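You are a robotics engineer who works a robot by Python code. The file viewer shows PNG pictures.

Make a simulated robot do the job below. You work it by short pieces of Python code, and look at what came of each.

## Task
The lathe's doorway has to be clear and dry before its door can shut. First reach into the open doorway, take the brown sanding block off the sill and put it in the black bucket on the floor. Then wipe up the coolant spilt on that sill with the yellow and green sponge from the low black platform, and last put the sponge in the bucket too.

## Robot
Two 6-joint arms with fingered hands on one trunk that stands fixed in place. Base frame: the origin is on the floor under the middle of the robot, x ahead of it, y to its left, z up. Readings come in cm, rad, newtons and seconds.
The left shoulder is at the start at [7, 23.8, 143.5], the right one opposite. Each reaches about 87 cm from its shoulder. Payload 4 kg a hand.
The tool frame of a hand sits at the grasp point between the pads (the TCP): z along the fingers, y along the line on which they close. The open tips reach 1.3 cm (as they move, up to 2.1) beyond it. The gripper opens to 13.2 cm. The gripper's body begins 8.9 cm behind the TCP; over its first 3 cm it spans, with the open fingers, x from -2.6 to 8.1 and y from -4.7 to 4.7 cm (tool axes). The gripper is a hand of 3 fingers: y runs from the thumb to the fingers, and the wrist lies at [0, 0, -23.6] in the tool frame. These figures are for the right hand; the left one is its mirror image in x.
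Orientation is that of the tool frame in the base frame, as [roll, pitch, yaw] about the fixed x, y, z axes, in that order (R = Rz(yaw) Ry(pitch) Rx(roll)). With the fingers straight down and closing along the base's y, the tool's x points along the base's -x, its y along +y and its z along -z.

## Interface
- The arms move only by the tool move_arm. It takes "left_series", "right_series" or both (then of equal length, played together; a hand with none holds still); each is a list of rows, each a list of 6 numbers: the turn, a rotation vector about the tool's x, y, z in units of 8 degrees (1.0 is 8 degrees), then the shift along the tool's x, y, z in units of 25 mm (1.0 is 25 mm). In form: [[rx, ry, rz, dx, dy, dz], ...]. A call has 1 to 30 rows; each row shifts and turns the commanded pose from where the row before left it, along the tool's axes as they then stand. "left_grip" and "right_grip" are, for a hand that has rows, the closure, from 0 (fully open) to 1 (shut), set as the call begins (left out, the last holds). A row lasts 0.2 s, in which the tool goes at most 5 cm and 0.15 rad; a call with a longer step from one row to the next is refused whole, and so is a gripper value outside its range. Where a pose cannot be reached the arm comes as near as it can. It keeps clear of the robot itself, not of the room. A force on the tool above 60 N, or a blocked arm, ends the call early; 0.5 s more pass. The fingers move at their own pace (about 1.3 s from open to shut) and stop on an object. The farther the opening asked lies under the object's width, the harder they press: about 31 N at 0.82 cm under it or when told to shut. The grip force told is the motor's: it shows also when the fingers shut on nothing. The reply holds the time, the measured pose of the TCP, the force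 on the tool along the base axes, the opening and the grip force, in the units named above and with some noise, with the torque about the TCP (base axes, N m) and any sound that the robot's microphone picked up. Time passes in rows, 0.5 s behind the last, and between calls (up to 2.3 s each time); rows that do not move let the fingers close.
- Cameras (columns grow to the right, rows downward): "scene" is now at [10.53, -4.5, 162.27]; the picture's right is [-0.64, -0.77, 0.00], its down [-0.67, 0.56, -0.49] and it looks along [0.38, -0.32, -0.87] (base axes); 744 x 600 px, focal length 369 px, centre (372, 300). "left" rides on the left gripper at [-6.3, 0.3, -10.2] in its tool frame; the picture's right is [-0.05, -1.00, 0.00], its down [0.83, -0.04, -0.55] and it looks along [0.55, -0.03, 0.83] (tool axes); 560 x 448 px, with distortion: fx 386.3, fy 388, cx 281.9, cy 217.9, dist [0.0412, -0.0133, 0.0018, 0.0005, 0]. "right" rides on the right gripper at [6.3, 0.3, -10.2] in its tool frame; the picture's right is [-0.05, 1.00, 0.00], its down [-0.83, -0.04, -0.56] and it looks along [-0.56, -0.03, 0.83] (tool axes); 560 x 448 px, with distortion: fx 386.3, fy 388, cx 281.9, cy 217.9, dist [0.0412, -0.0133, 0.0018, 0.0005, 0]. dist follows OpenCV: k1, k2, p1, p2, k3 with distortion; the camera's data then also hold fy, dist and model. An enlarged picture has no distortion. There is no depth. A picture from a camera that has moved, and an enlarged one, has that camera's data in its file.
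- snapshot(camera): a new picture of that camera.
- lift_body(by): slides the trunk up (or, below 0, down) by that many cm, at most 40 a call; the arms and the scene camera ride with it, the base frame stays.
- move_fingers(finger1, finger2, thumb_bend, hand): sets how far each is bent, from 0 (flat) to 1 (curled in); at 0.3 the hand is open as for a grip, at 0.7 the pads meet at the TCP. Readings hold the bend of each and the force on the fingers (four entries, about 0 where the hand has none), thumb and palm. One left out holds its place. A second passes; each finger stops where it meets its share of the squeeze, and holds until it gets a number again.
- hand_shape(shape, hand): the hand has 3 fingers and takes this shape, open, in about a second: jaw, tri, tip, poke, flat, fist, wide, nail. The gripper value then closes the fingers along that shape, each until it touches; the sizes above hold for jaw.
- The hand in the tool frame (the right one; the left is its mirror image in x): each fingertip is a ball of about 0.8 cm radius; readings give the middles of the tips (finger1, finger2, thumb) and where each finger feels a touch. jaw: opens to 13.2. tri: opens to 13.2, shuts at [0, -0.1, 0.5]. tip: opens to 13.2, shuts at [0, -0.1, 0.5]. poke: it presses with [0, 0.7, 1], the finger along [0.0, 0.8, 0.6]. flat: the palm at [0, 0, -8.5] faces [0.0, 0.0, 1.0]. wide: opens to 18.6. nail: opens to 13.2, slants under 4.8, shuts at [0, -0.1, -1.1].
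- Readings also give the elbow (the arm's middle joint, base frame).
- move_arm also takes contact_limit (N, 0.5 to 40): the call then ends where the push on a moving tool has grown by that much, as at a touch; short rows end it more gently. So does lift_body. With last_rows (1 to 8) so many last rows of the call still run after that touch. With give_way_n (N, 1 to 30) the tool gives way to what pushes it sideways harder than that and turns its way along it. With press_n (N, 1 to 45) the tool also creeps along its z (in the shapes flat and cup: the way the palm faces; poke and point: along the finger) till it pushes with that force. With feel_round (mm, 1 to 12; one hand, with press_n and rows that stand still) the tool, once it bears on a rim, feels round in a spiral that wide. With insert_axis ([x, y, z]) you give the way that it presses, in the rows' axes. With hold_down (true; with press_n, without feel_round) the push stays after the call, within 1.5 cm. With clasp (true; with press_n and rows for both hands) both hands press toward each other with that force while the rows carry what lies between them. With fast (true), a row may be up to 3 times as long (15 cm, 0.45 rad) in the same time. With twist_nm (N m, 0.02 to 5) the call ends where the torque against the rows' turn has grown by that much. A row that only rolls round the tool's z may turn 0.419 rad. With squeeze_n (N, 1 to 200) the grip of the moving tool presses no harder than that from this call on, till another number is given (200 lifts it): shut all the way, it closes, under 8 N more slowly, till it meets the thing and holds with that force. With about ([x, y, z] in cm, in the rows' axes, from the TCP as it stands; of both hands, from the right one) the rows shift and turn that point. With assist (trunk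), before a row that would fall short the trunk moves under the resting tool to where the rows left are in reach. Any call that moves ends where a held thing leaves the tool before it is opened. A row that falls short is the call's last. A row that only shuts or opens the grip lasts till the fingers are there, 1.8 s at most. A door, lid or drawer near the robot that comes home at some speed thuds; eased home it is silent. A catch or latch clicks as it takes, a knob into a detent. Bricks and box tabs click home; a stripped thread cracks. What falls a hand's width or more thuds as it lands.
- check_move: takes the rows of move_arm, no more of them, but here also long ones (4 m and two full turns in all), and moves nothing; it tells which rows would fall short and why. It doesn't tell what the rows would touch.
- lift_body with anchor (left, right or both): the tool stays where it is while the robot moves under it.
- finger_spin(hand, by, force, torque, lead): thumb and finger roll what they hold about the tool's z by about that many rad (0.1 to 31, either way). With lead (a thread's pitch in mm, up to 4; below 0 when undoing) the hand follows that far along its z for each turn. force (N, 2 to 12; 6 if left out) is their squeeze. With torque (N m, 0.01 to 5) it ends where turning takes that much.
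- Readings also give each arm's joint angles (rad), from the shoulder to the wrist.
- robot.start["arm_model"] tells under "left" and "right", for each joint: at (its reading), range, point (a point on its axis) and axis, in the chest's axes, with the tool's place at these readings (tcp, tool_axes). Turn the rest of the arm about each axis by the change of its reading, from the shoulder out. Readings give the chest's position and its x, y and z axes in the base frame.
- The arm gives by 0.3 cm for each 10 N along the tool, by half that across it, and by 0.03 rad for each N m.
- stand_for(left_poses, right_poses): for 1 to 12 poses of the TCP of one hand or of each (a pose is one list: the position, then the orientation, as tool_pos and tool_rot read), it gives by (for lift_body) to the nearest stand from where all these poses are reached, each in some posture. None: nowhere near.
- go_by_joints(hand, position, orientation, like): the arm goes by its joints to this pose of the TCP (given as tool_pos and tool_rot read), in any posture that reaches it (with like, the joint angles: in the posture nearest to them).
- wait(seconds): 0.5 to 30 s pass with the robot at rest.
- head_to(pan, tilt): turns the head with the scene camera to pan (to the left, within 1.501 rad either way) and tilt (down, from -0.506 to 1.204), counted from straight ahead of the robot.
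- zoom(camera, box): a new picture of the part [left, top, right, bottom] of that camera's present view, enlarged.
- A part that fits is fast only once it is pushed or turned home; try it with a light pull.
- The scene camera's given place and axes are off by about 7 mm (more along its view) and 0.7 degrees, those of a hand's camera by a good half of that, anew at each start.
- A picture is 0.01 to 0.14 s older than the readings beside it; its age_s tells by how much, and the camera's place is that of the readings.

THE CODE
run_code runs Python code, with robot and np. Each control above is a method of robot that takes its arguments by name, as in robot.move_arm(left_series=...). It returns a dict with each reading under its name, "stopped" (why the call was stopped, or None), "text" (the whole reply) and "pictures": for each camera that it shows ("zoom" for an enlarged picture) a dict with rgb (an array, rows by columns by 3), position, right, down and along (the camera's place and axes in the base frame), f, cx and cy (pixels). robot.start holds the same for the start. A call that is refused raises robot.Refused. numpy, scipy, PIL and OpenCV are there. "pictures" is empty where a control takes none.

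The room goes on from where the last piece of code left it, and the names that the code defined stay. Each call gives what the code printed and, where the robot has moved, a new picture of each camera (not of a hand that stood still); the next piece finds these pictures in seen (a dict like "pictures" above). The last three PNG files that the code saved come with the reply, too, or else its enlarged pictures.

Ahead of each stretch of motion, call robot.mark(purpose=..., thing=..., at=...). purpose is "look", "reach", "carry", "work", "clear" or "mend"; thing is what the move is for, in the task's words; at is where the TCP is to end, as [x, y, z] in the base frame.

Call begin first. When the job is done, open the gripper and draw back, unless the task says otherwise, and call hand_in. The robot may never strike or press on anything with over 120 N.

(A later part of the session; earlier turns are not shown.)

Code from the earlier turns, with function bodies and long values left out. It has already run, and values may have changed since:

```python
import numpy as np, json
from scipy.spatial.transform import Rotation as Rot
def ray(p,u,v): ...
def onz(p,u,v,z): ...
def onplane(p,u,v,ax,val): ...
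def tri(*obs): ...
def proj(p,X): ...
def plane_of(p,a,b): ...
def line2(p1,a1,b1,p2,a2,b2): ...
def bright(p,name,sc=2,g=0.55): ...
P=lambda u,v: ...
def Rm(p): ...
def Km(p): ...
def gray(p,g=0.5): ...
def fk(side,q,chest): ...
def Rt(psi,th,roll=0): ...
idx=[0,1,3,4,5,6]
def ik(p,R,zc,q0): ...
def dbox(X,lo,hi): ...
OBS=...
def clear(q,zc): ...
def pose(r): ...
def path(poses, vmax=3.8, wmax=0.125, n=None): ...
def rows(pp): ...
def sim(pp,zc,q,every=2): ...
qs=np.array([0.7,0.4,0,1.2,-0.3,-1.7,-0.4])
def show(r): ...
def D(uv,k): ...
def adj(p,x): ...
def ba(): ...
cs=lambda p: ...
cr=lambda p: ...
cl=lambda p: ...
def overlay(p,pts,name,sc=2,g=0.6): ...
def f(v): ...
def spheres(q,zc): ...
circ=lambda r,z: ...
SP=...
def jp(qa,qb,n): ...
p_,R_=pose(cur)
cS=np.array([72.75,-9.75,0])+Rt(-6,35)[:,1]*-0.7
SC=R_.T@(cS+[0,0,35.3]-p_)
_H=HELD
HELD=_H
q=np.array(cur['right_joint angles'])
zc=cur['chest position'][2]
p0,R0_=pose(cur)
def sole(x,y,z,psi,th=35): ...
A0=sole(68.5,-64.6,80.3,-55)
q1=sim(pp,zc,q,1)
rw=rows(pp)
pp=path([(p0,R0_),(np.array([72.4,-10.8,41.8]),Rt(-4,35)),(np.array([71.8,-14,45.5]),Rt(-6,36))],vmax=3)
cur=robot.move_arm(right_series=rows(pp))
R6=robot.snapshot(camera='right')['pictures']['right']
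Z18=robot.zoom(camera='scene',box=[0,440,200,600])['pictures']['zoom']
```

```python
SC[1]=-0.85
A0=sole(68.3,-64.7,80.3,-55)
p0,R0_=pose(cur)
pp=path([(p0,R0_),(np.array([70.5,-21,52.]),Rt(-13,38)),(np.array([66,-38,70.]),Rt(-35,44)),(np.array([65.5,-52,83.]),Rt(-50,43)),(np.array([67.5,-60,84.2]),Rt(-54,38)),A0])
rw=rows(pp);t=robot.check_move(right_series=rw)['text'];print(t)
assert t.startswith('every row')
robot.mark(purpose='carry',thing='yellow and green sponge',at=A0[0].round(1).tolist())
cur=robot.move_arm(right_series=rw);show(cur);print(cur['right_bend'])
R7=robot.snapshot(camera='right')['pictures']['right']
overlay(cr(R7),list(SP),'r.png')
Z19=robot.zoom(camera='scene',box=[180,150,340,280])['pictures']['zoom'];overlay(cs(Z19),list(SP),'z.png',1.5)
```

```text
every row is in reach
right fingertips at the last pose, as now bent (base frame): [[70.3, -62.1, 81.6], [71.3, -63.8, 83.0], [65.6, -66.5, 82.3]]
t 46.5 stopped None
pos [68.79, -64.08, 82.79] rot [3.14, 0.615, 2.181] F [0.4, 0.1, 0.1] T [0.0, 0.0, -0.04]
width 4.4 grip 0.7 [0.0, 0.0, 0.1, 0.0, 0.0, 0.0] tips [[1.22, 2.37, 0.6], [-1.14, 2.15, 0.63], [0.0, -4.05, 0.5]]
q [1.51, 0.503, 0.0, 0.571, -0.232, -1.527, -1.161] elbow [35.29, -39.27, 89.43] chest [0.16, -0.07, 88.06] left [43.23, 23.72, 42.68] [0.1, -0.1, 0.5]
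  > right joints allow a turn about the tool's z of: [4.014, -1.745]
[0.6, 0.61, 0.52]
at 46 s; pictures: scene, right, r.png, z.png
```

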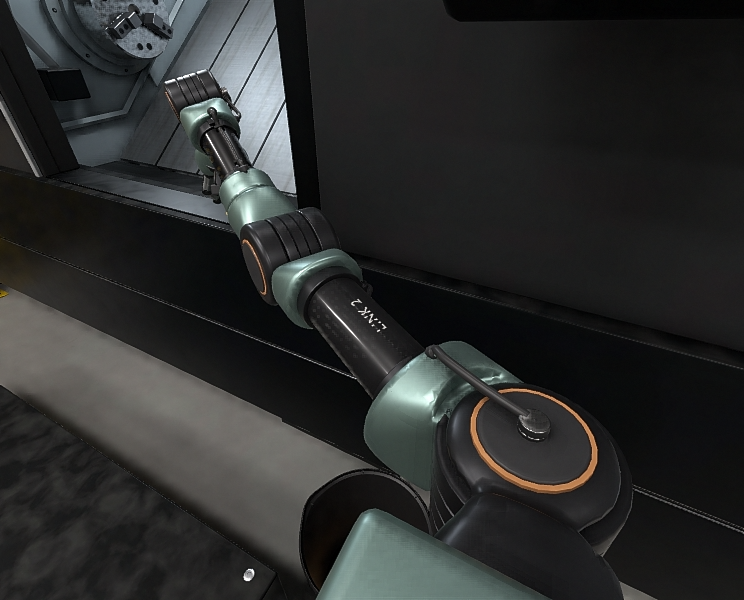

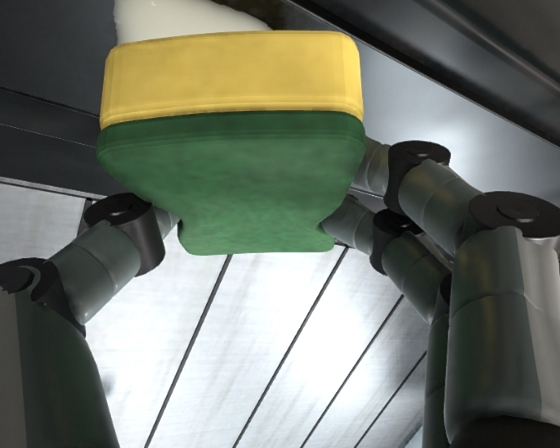

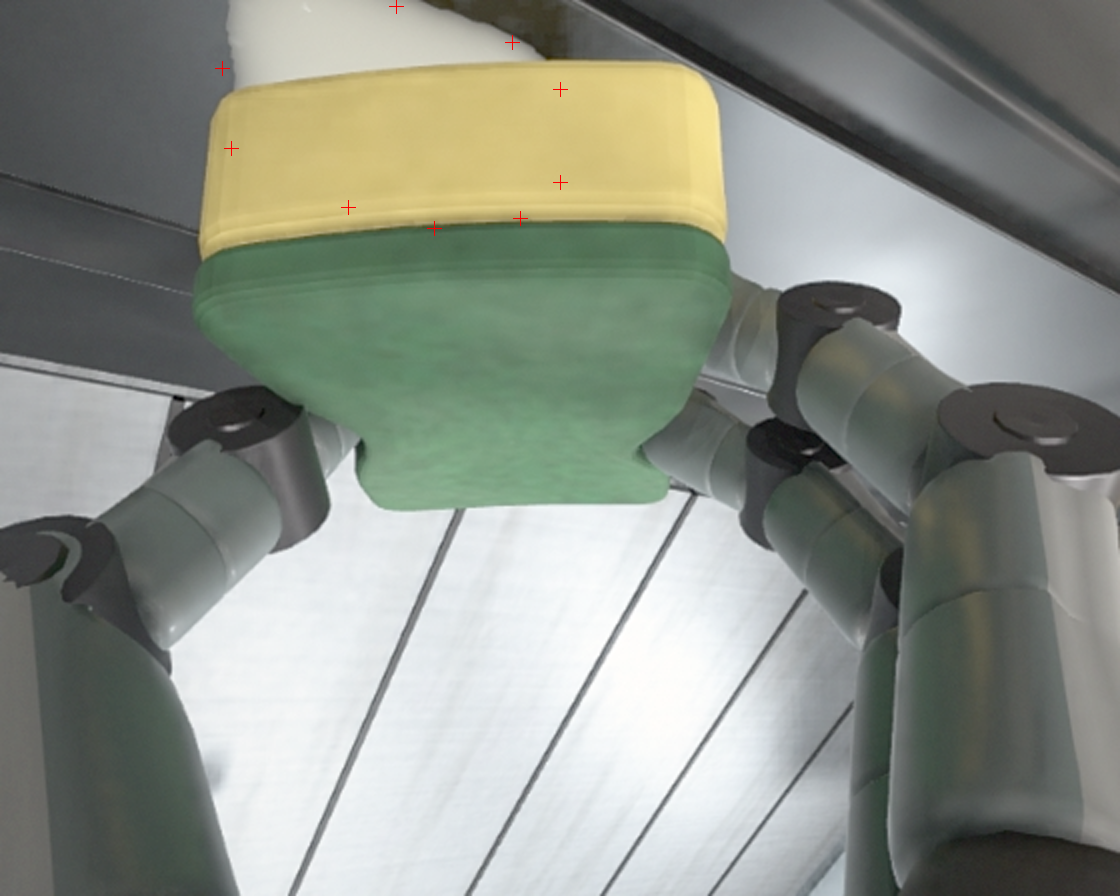

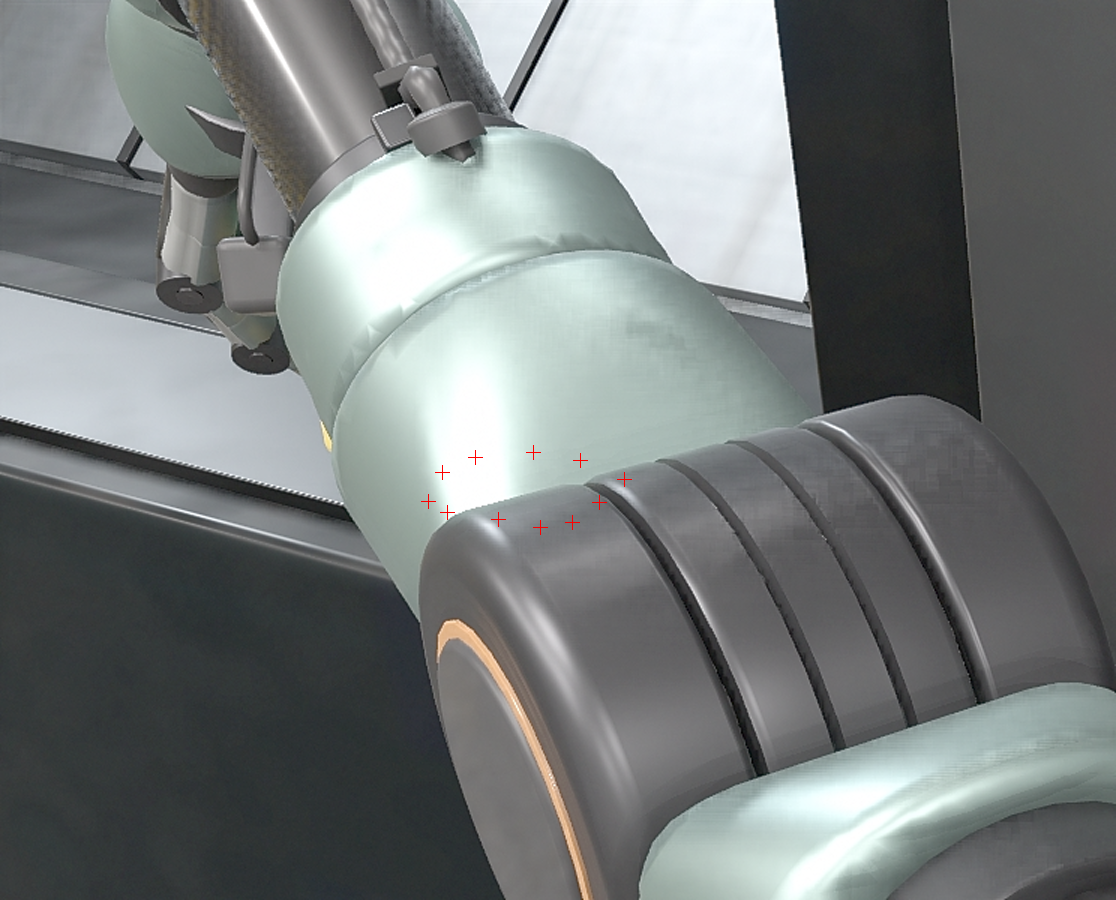

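```python
p0,R0_=pose(cur);Rw=Rt(-55,35)
zz=[81.8,81.1,80.6,80.25,80.0,79.8,79.6,79.45,79.3]
pp=[(p0,R0_)]+[(np.array([68.7,-64.05,z]),Rw) for z in zz]
robot.mark(purpose='work',thing='coolant on the sill',at=[68.7,-64.05,79.6])
cur=robot.move_arm(right_series=rows(pp),contact_limit=3);show(cur)
R8=robot.snapshot(camera='right')['pictures']['right'];overlay(cr(R8),list(SP),'r.png')
```

```text
t 48.8 stopped stopped in row 8 (right hand): the force on the tool changed by as much as was asked; the commanded pose now lies on the row's line, as far along as the tool got
pos [68.71, -63.89, 80.0] rot [-3.141, 0.616, 2.183] F [0.1, -0.7, 1.5] T [-0.03, -0.01, 0.0]
width 4.4 grip 0.7 [0.0, 0.0, 0.0, 0.0, 0.1, 0.0] tips [[1.22, 2.37, 0.6], [-1.14, 2.15, 0.63], [0.0, -4.05, 0.5]]
q [1.4, 0.517, 0.0, 0.679, -0.182, -1.543, -1.143] elbow [34.91, -39.54, 86.41] chest [0.14, -0.05, 88.06] left [43.23, 23.73, 42.68] [-0.1, 1.2, -0.1]
  > right joints allow a turn about the tool's z of: [4.014, -1.745]
  > stopped in row 8 (right hand): the force on the tool changed by as much as was asked; the commanded pose now lies on the row's line, as far along as the tool got
at 49 s; pictures: scene, right, r.png
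```

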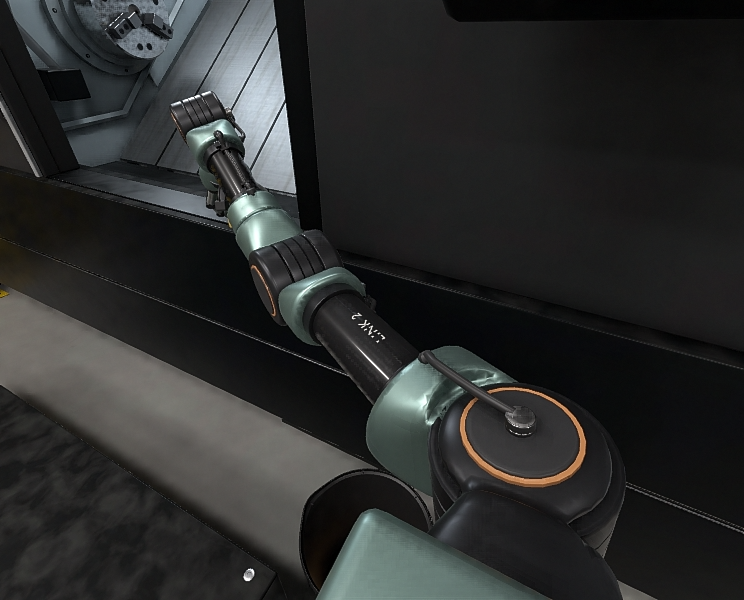

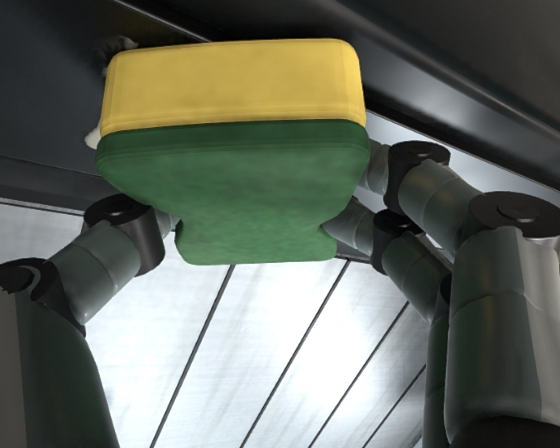

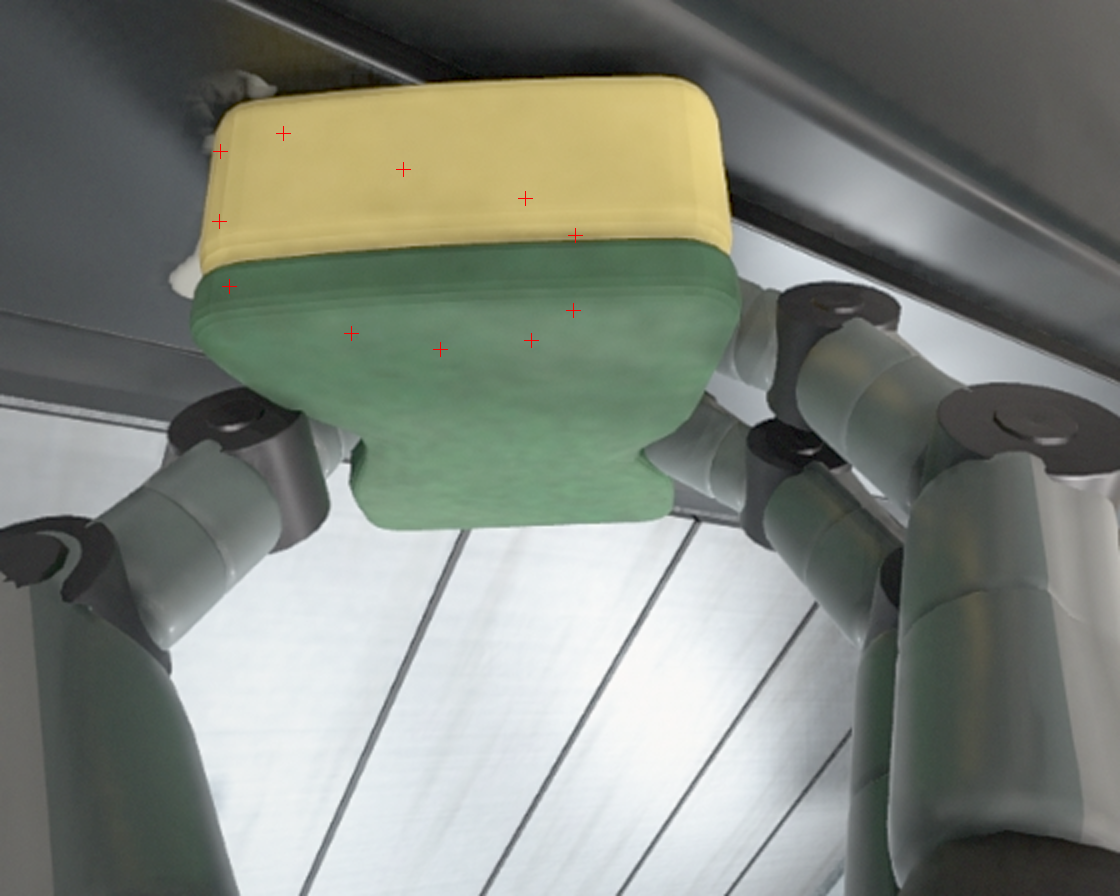

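```python
p0,R0_=pose(cur);zs0=(p0+R0_@SC)[2];print(p0+R0_@SC)
B0=sole(61.5,-64.4,zs0,-68)
pp=path([(p0,R0_),B0],vmax=0.62)
q1=sim(pp,zc,np.array(cur['right_joint angles']),4)
rw=rows(pp);t=robot.check_move(right_series=rw)['text'];print(len(rw),t)
assert t.startswith('every row')
robot.mark(purpose='work',thing='coolant on the sill',at=B0[0].round(1).tolist())
cur=robot.move_arm(right_series=rw,press_n=3.5,insert_axis=(R0_.T@[0,0,-1]).round(3).tolist());show(cur)
R9=robot.snapshot(camera='right')['pictures']['right'];bright(R9,'r.png',2,0.6)
Z20=robot.zoom(camera='scene',box=[180,150,340,280])['pictures']['zoom'];overlay(cs(Z20),list(SP),'z.png',1.5)
```

```text
[ 68.14 -64.56  77.69]
0 [ 68.7 -63.9  80. ] 88 [ 1.4   0.51  0.66 -0.19 -1.53 -1.14] err 0.0 [(0.2, 'front', 'held'), (6.4, 'post', 'wristm')]
4 [ 66.9 -63.9  80. ] 88 [ 1.33  0.53  0.79 -0.18 -1.62 -1.09] err 0.0 [(0.2, 'front', 'held'), (6.2, 'post', 'hand')]
8 [ 64.6 -63.9  80. ] 88 [ 1.26  0.55  0.92 -0.18 -1.71 -1.03] err 0.0 [(0.2, 'front', 'held'), (4.8, 'post', 'hand')]
12 [ 62.4 -63.9  80. ] 88 [ 1.21  0.57  1.02 -0.18 -1.79 -0.97] err 0.0 [(0.2, 'front', 'held'), (3.7, 'post', 'hand')]
13 [ 62.2 -63.9  80. ] 88 [ 1.2   0.57  1.03 -0.18 -1.8  -0.96] err 0.0 [(0.2, 'front', 'held'), (3.6, 'post', 'hand')]
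13 every row is in reach
right fingertips at the last pose, as now bent (base frame): [[64.1, -62.5, 78.8], [64.6, -64.4, 80.2], [58.5, -65.8, 79.6]]
t 51.9 stopped None
pos [62.09, -63.9, 79.92] rot [-3.137, 0.606, 1.955] F [1.1, 0.1, 3.0] T [-0.01, 0.01, 0.02]
width 4.44 grip 1.1 [0.0, 0.0, 0.0, 0.0, 0.0, 0.0] tips [[1.17, 2.57, 0.58], [-1.14, 2.15, 0.63], [0.0, -4.05, 0.5]]
q [1.203, 0.574, 0.0, 1.038, -0.183, -1.813, -0.963] elbow [33.01, -41.42, 81.0] chest [0.13, -0.04, 88.06] left [43.23, 23.74, 42.68] [0.2, -0.4, -0.3]
  > right joints allow a turn about the tool's z of: [3.84, -1.92]
at 52 s; pictures: scene, right, r.png, z.png
```

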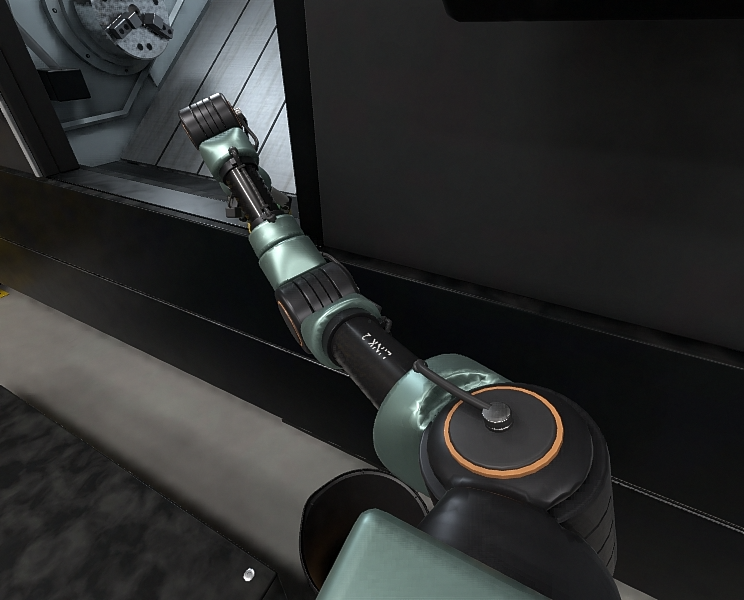

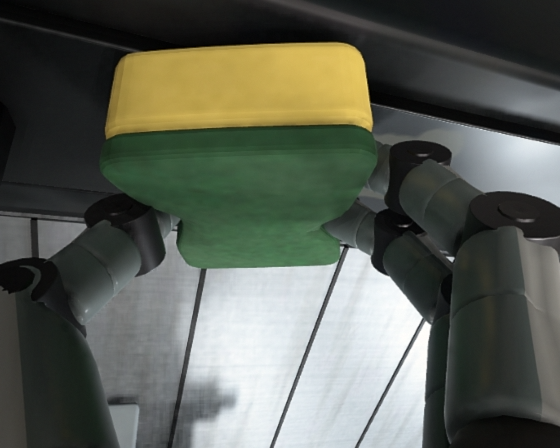

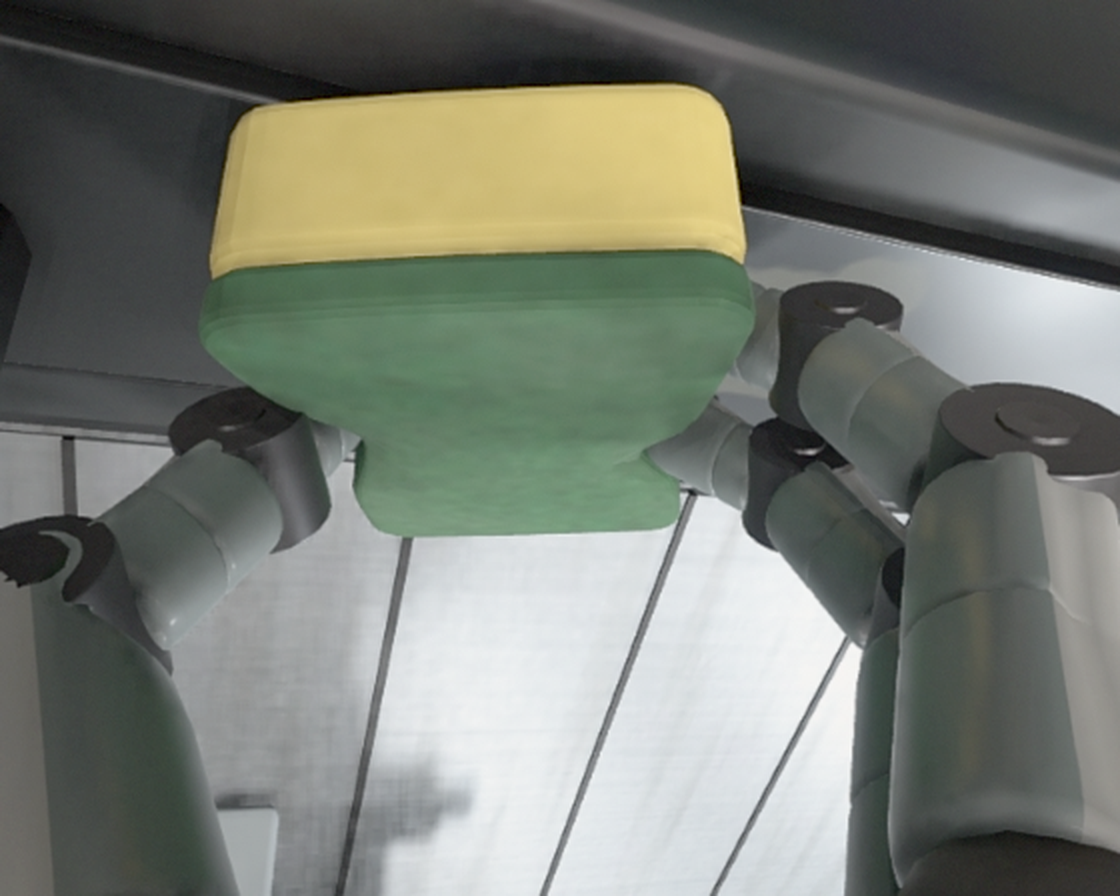

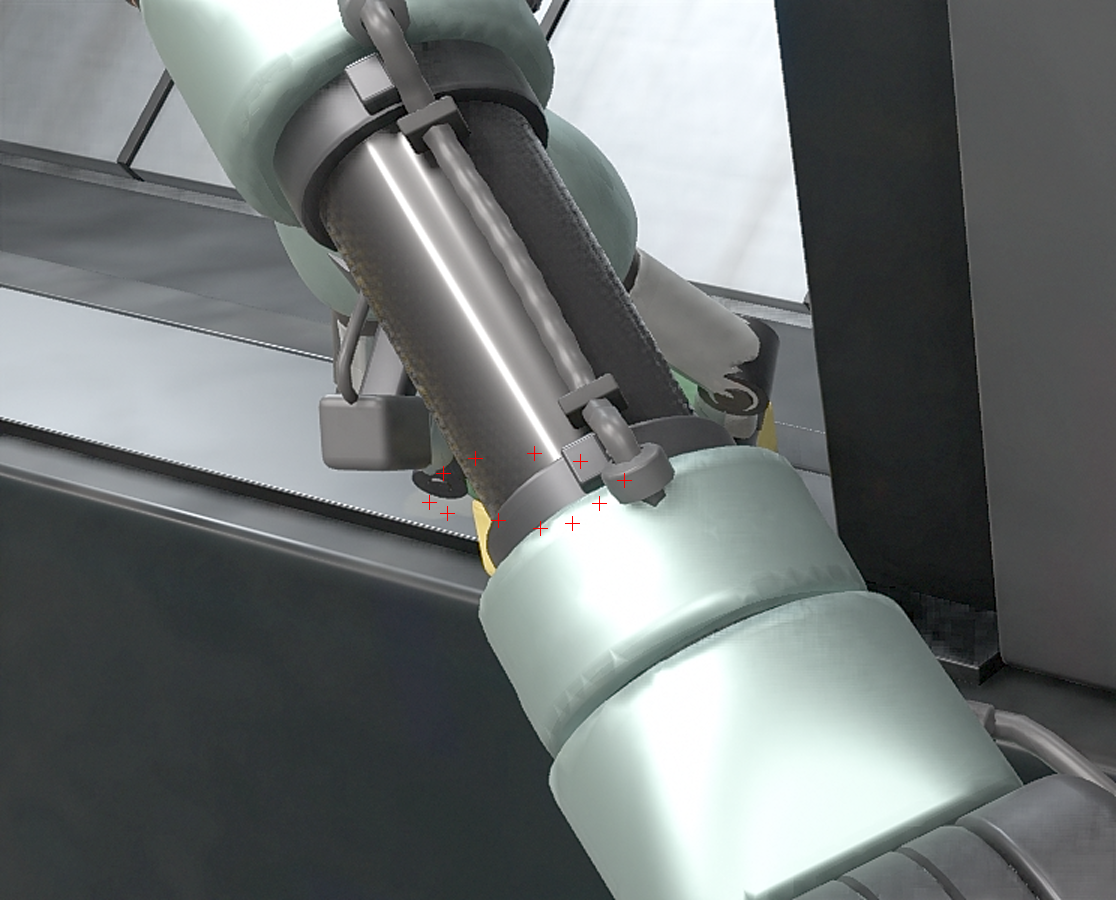

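```python
Z21=robot.zoom(camera='right',box=[350,80,530,224])['pictures']['zoom'];bright(Z21,'z.png',2,0.8)
print([onz(cr(R9),*P(*uv),77.6) for uv in [(760,265),(830,275),(900,290),(925,310)]])
```

```text
[array([ 65.38, -62.21,  77.6 ]), array([ 66.69, -62.13,  77.6 ]), array([ 68.18, -62.18,  77.6 ]), array([ 69.12, -62.6 ,  77.6 ])]
at 52 s; pictures: z.png
```

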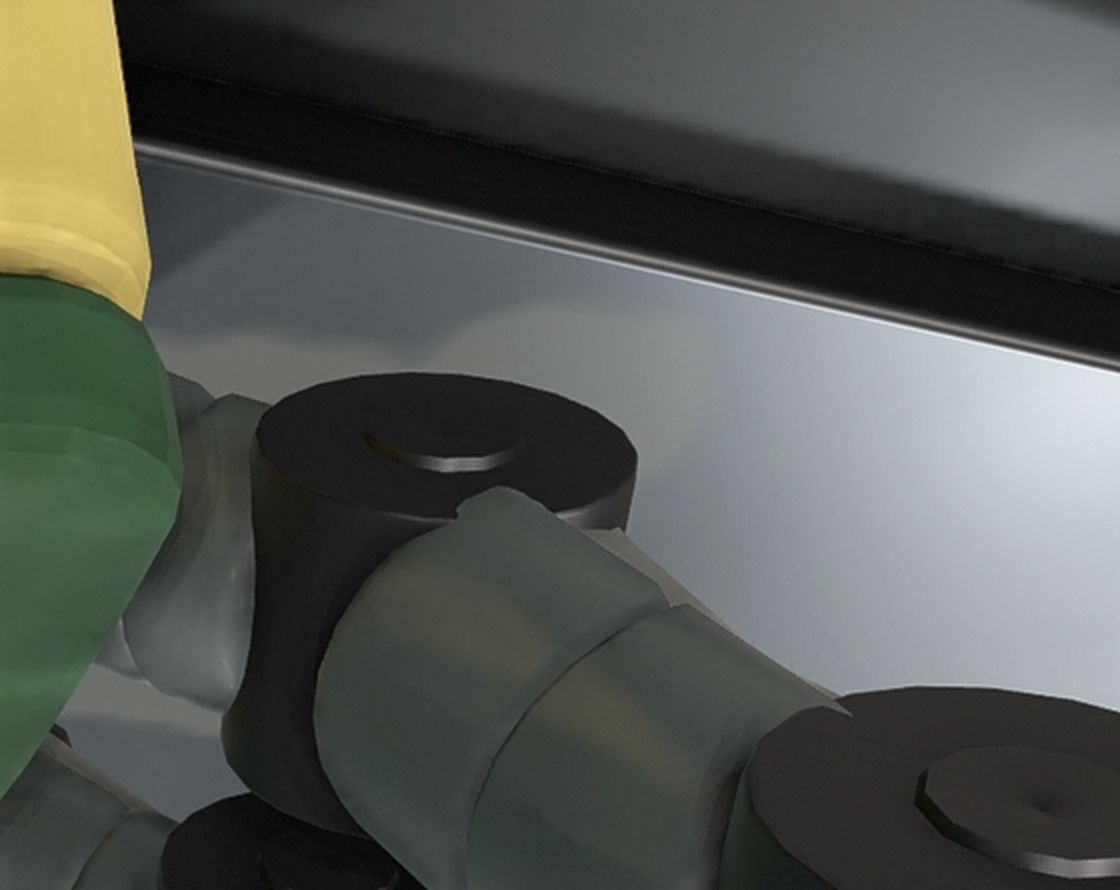

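```python
p0,R0_=pose(cur);zs0=(p0+R0_@SC)[2];print(p0+R0_@SC)
B1=sole(70.6,-64.8,zs0,-50)
pp=path([(p0,R0_),B1],vmax=0.8)
q1=sim(pp,zc,np.array(cur['right_joint angles']),4)
rw=rows(pp);t=robot.check_move(right_series=rw)['text'];print(len(rw),t)
assert t.startswith('every row')
robot.mark(purpose='work',thing='coolant on the sill',at=B1[0].round(1).tolist())
cur=robot.move_arm(right_series=rw,press_n=5,insert_axis=(R0_.T@[0,0,-1]).round(3).tolist());show(cur)
R10=robot.snapshot(camera='right')['pictures']['right'];overlay(cr(R10),list(SP),'r.png',2,0.6)
Z22=robot.zoom(camera='right',box=[0,0,260,208])['pictures']['zoom'];bright(Z22,'z.png',2,0.5)
```

```text
[ 61.37 -64.4   77.61]
0 [ 62.1 -63.9  79.9] 88 [ 1.2   0.57  1.03 -0.18 -1.81 -0.96] err 0.0 [(0.1, 'front', 'held'), (3.6, 'post', 'hand')]
4 [ 64.4 -63.9  79.9] 88 [ 1.26  0.55  0.92 -0.18 -1.72 -1.03] err 0.0 [(0.1, 'front', 'held'), (4.7, 'post', 'hand')]
8 [ 67.3 -64.   79.9] 88 [ 1.36  0.53  0.74 -0.18 -1.59 -1.11] err 0.0 [(0.1, 'front', 'held'), (6.1, 'post', 'wristm')]
12 [ 70.3 -64.1  79.9] 88 [ 1.52  0.5   0.44 -0.21 -1.41 -1.19] err 0.0 [(0.1, 'front', 'held'), (6.3, 'post', 'wristm')]
14 [ 71.1 -64.1  79.9] 88 [ 1.66  0.49  0.2  -0.26 -1.28 -1.2 ] err 0.0 [(0.1, 'front', 'held'), (6.4, 'post', 'wristm')]
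14 every row is in reach
right fingertips at the last pose, as now bent (base frame): [[72.7, -62.0, 78.6], [73.7, -63.7, 80.0], [68.3, -66.9, 79.4]]
t 55.1 stopped None
pos [71.18, -64.04, 79.8] rot [3.138, 0.606, 2.266] F [-1.1, -0.4, 4.2] T [0.01, 0.01, -0.01]
width 4.38 grip 0.6 [0.2, 0.1, 0.0, 0.1, 0.0, 0.1] tips [[1.16, 2.31, 0.54], [-1.14, 2.15, 0.63], [0.0, -4.05, 0.5]]
q [1.614, 0.494, 0.0, 0.281, -0.234, -1.321, -1.204] elbow [35.24, -39.09, 92.38] chest [0.05, 0.01, 88.09] left [43.21, 23.73, 42.69] [-0.1, 0.2, 0.7]
  > right joints allow a turn about the tool's z of: [4.189, -1.745]
at 55 s; pictures: scene, right, r.png, z.png
```

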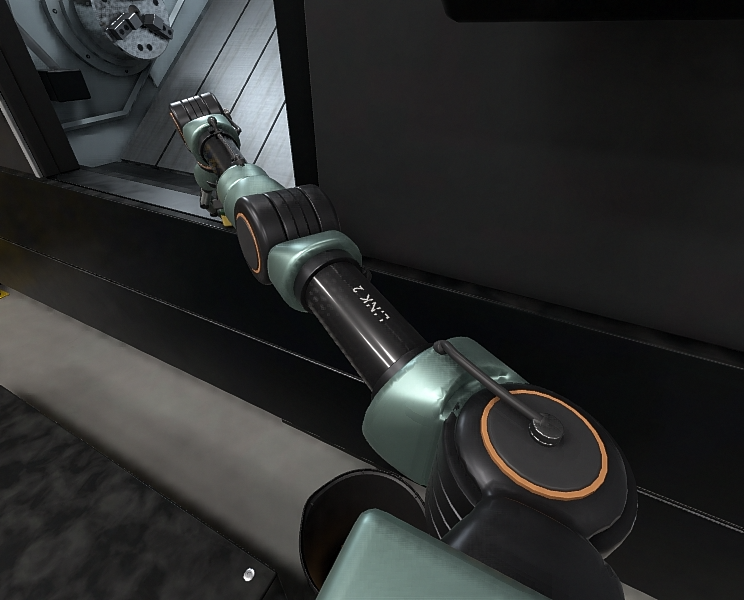

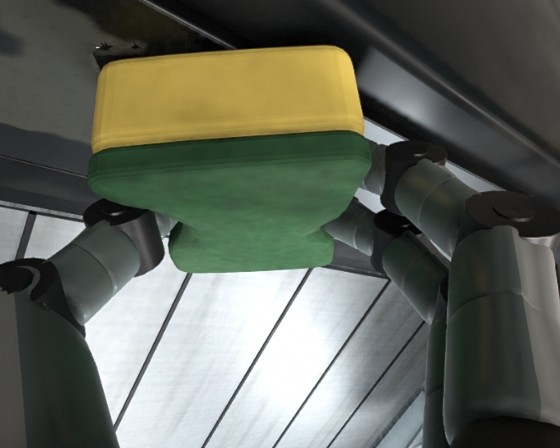

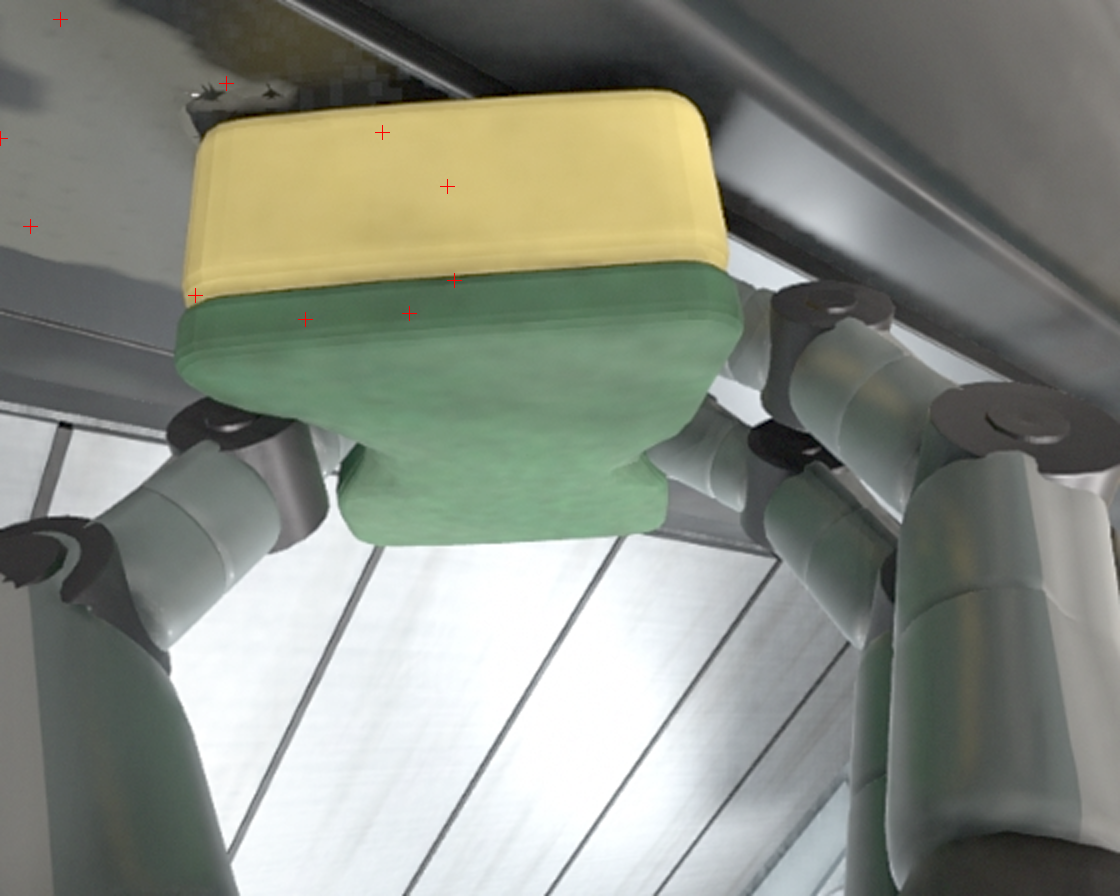

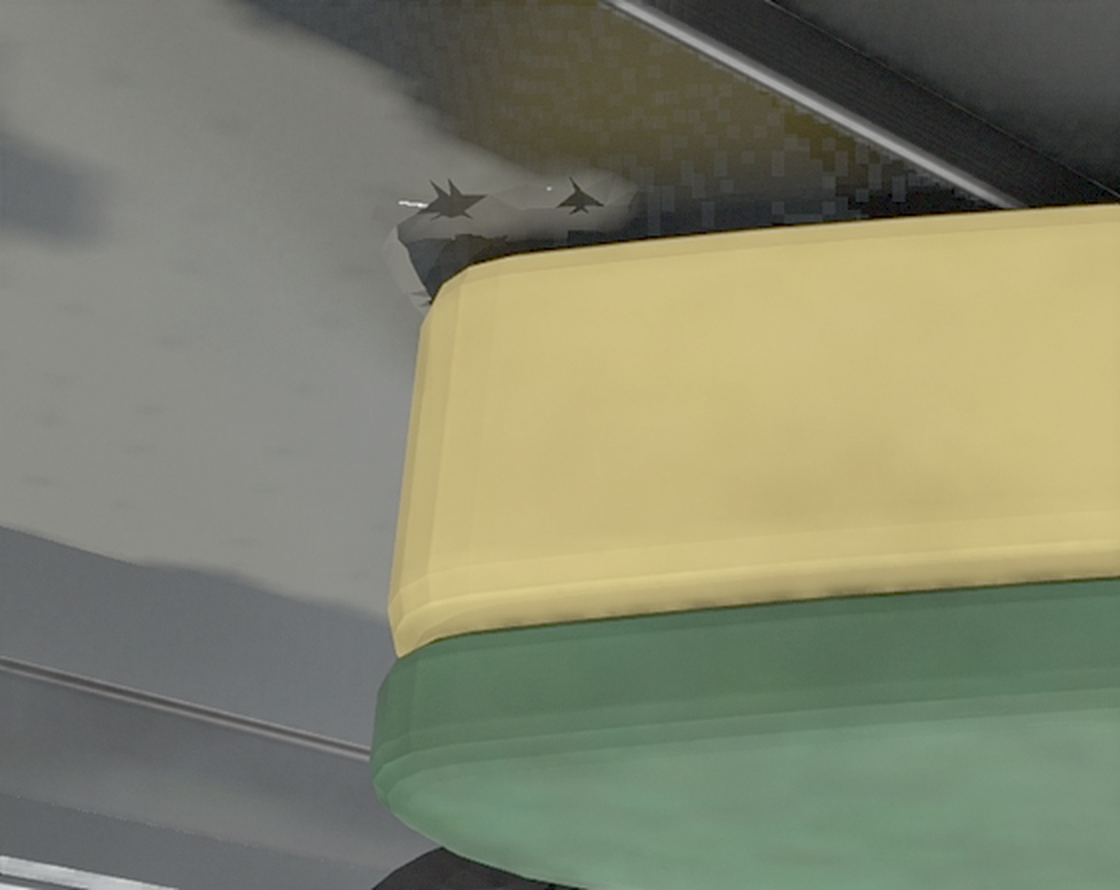

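```python
def patch(p,uv,w=12): return p['rgb'][uv[1]-w:uv[1]+w,uv[0]-w:uv[0]+w].reshape(-1,3).mean(0)
cur=robot.wait(seconds=3);show(cur)
Z23=robot.zoom(camera='right',box=[0,0,260,208])['pictures']['zoom'];bright(Z23,'z.png',2,0.5)
for Z in (Z22,Z23): print([patch(Z,uv) for uv in [(70,50),(60,190),(150,250),(60,305),(20,92)]])
print([onz(cr(Z23),*P(*uv),77.6) for uv in [(240,5),(400,80),(630,190),(440,200),(380,610),(5,525),(100,200),(5,130)]])
```

```text
t 58.1 stopped None
pos [71.2, -64.05, 79.8] rot [3.138, 0.606, 2.267] F [-1.8, -0.2, 4.0] T [-0.05, 0.05, -0.01]
width 4.38 grip 0.9 [0.3, 0.0, 0.1, 0.1, 0.0, 0.0] tips [[1.16, 2.31, 0.54], [-1.14, 2.15, 0.63], [0.0, -4.05, 0.5]]
q [1.613, 0.494, 0.0, 0.283, -0.234, -1.319, -1.204] elbow [35.24, -39.09, 92.38] chest [0.05, 0.02, 88.09] left [43.21, 23.74, 42.7] [0.2, 0.2, -0.3]
[array([67.01, 67.95, 62.34]), array([77.13, 78.15, 72.26]), array([78.06, 79.53, 74.3 ]), array([42.36, 44.71, 45.81]), array([43.89, 46.3 , 46.97])]
[array([52.6 , 54.11, 50.82]), array([61.2 , 63.18, 59.8 ]), array([62.62, 65.  , 62.31]), array([37.02, 40.32, 42.22]), array([37.66, 41.15, 42.99])]
[array([ 64.46, -62.18,  77.6 ]), array([ 65.16, -62.19,  77.6 ]), array([ 66.33, -62.22,  77.6 ]), array([ 65.53, -62.87,  77.6 ]), array([ 66.24, -67.23,  77.6 ]), array([ 63.92, -67.53,  77.6 ]), array([ 64.08, -63.9 ,  77.6 ]), array([ 63.64, -63.65,  77.6 ])]
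at 58 s; pictures: scene, z.png
```

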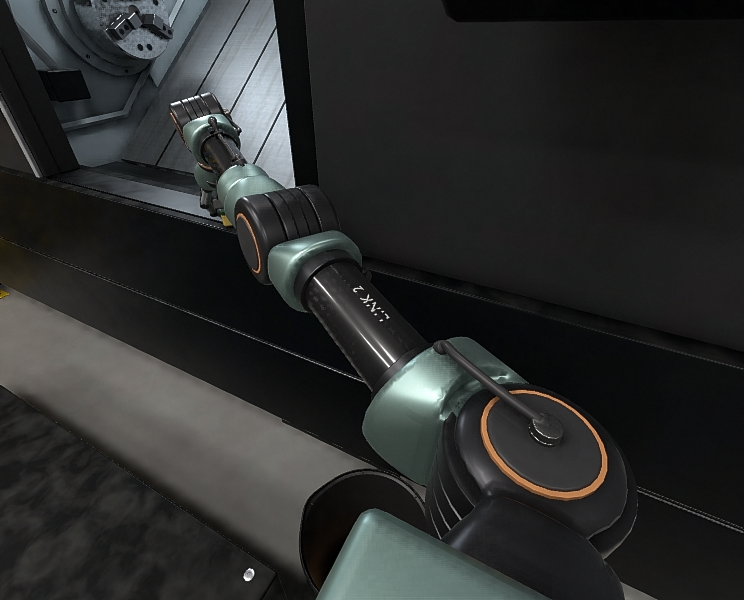

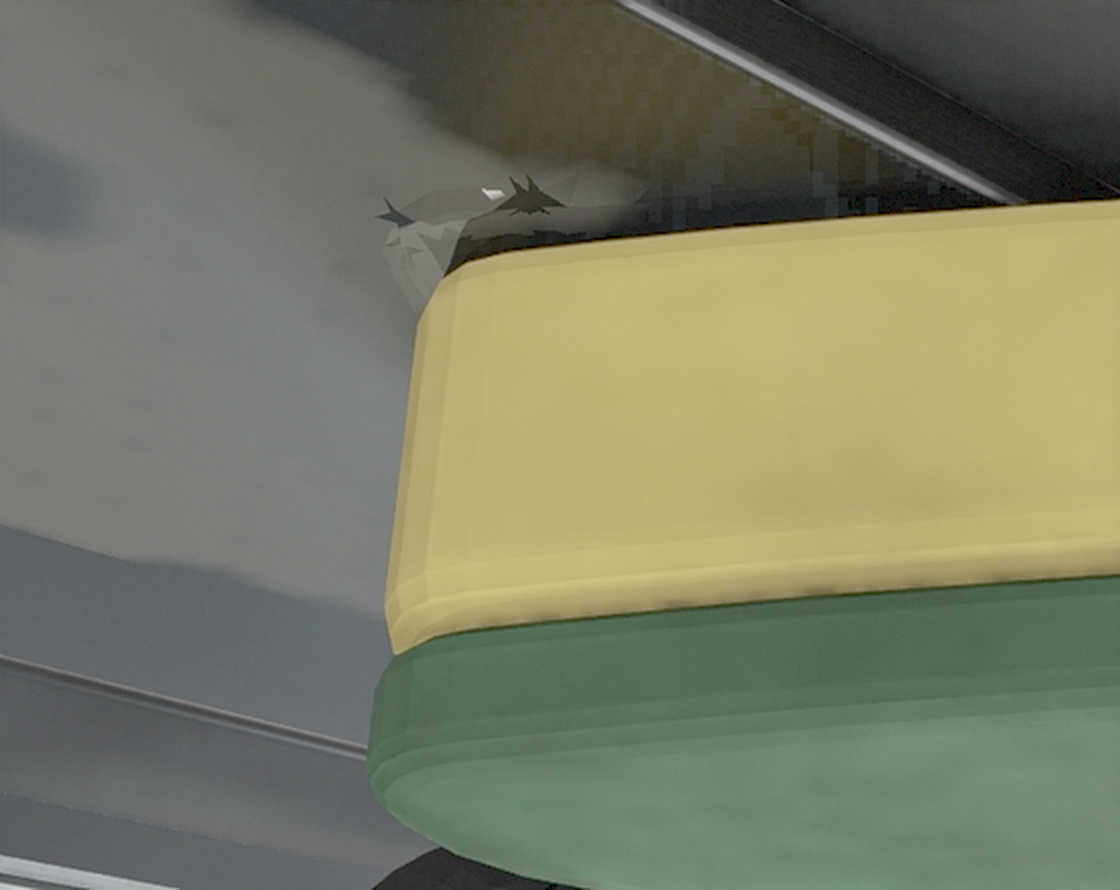

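```python
p0,R0_=pose(cur);zs0=(p0+R0_@SC)[2];print(p0+R0_@SC)
B2=sole(61.6,-63.9,zs0+0.05,-67)
pp=path([(p0,R0_),sole(66.5,-64.0,zs0+0.05,-57),B2],vmax=0.7)
rw=rows(pp);t=robot.check_move(right_series=rw)['text'];print(len(rw),t)
assert t.startswith('every row')
robot.mark(purpose='work',thing='coolant on the sill',at=B2[0].round(1).tolist())
cur=robot.move_arm(right_series=rw,press_n=3.5,insert_axis=(R0_.T@[0,0,-1]).round(3).tolist());show(cur)
R11=robot.snapshot(camera='right')['pictures']['right'];overlay(cr(R11),list(SP),'r.png',2,0.55)
Z24=robot.zoom(camera='right',box=[350,60,560,228])['pictures']['zoom'];bright(Z24,'z.png',2,0.7)
Z25=robot.zoom(camera='right',box=[0,0,260,208])['pictures']['zoom'];bright(Z25,'z2.png',2,0.5)
```

```text
[ 70.68 -64.74  77.48]
15 every row is in reach
right fingertips at the last pose, as now bent (base frame): [[64.2, -61.9, 78.3], [64.8, -63.8, 79.7], [58.7, -65.3, 79.1]]
t 61.6 stopped None
pos [62.32, -63.31, 79.82] rot [-3.141, 0.612, 1.972] F [1.4, 0.2, 3.6] T [0.0, -0.01, 0.02]
width 4.38 grip 0.7 [0.0, 0.0, 0.0, 0.1, 0.0, 0.1] tips [[1.23, 2.46, 0.65], [-1.17, 2.3, 0.59], [0.0, -4.05, 0.5]]
q [1.182, 0.574, 0.0, 1.073, -0.169, -1.817, -0.97] elbow [32.89, -41.21, 80.69] chest [0.24, -0.12, 88.17] left [43.23, 23.74, 42.68] [-0.1, 0.1, 0.2]
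  > right joints allow a turn about the tool's z of: [3.84, -1.92]
at 62 s; pictures: scene, right, r.png, z.png, z2.png
```

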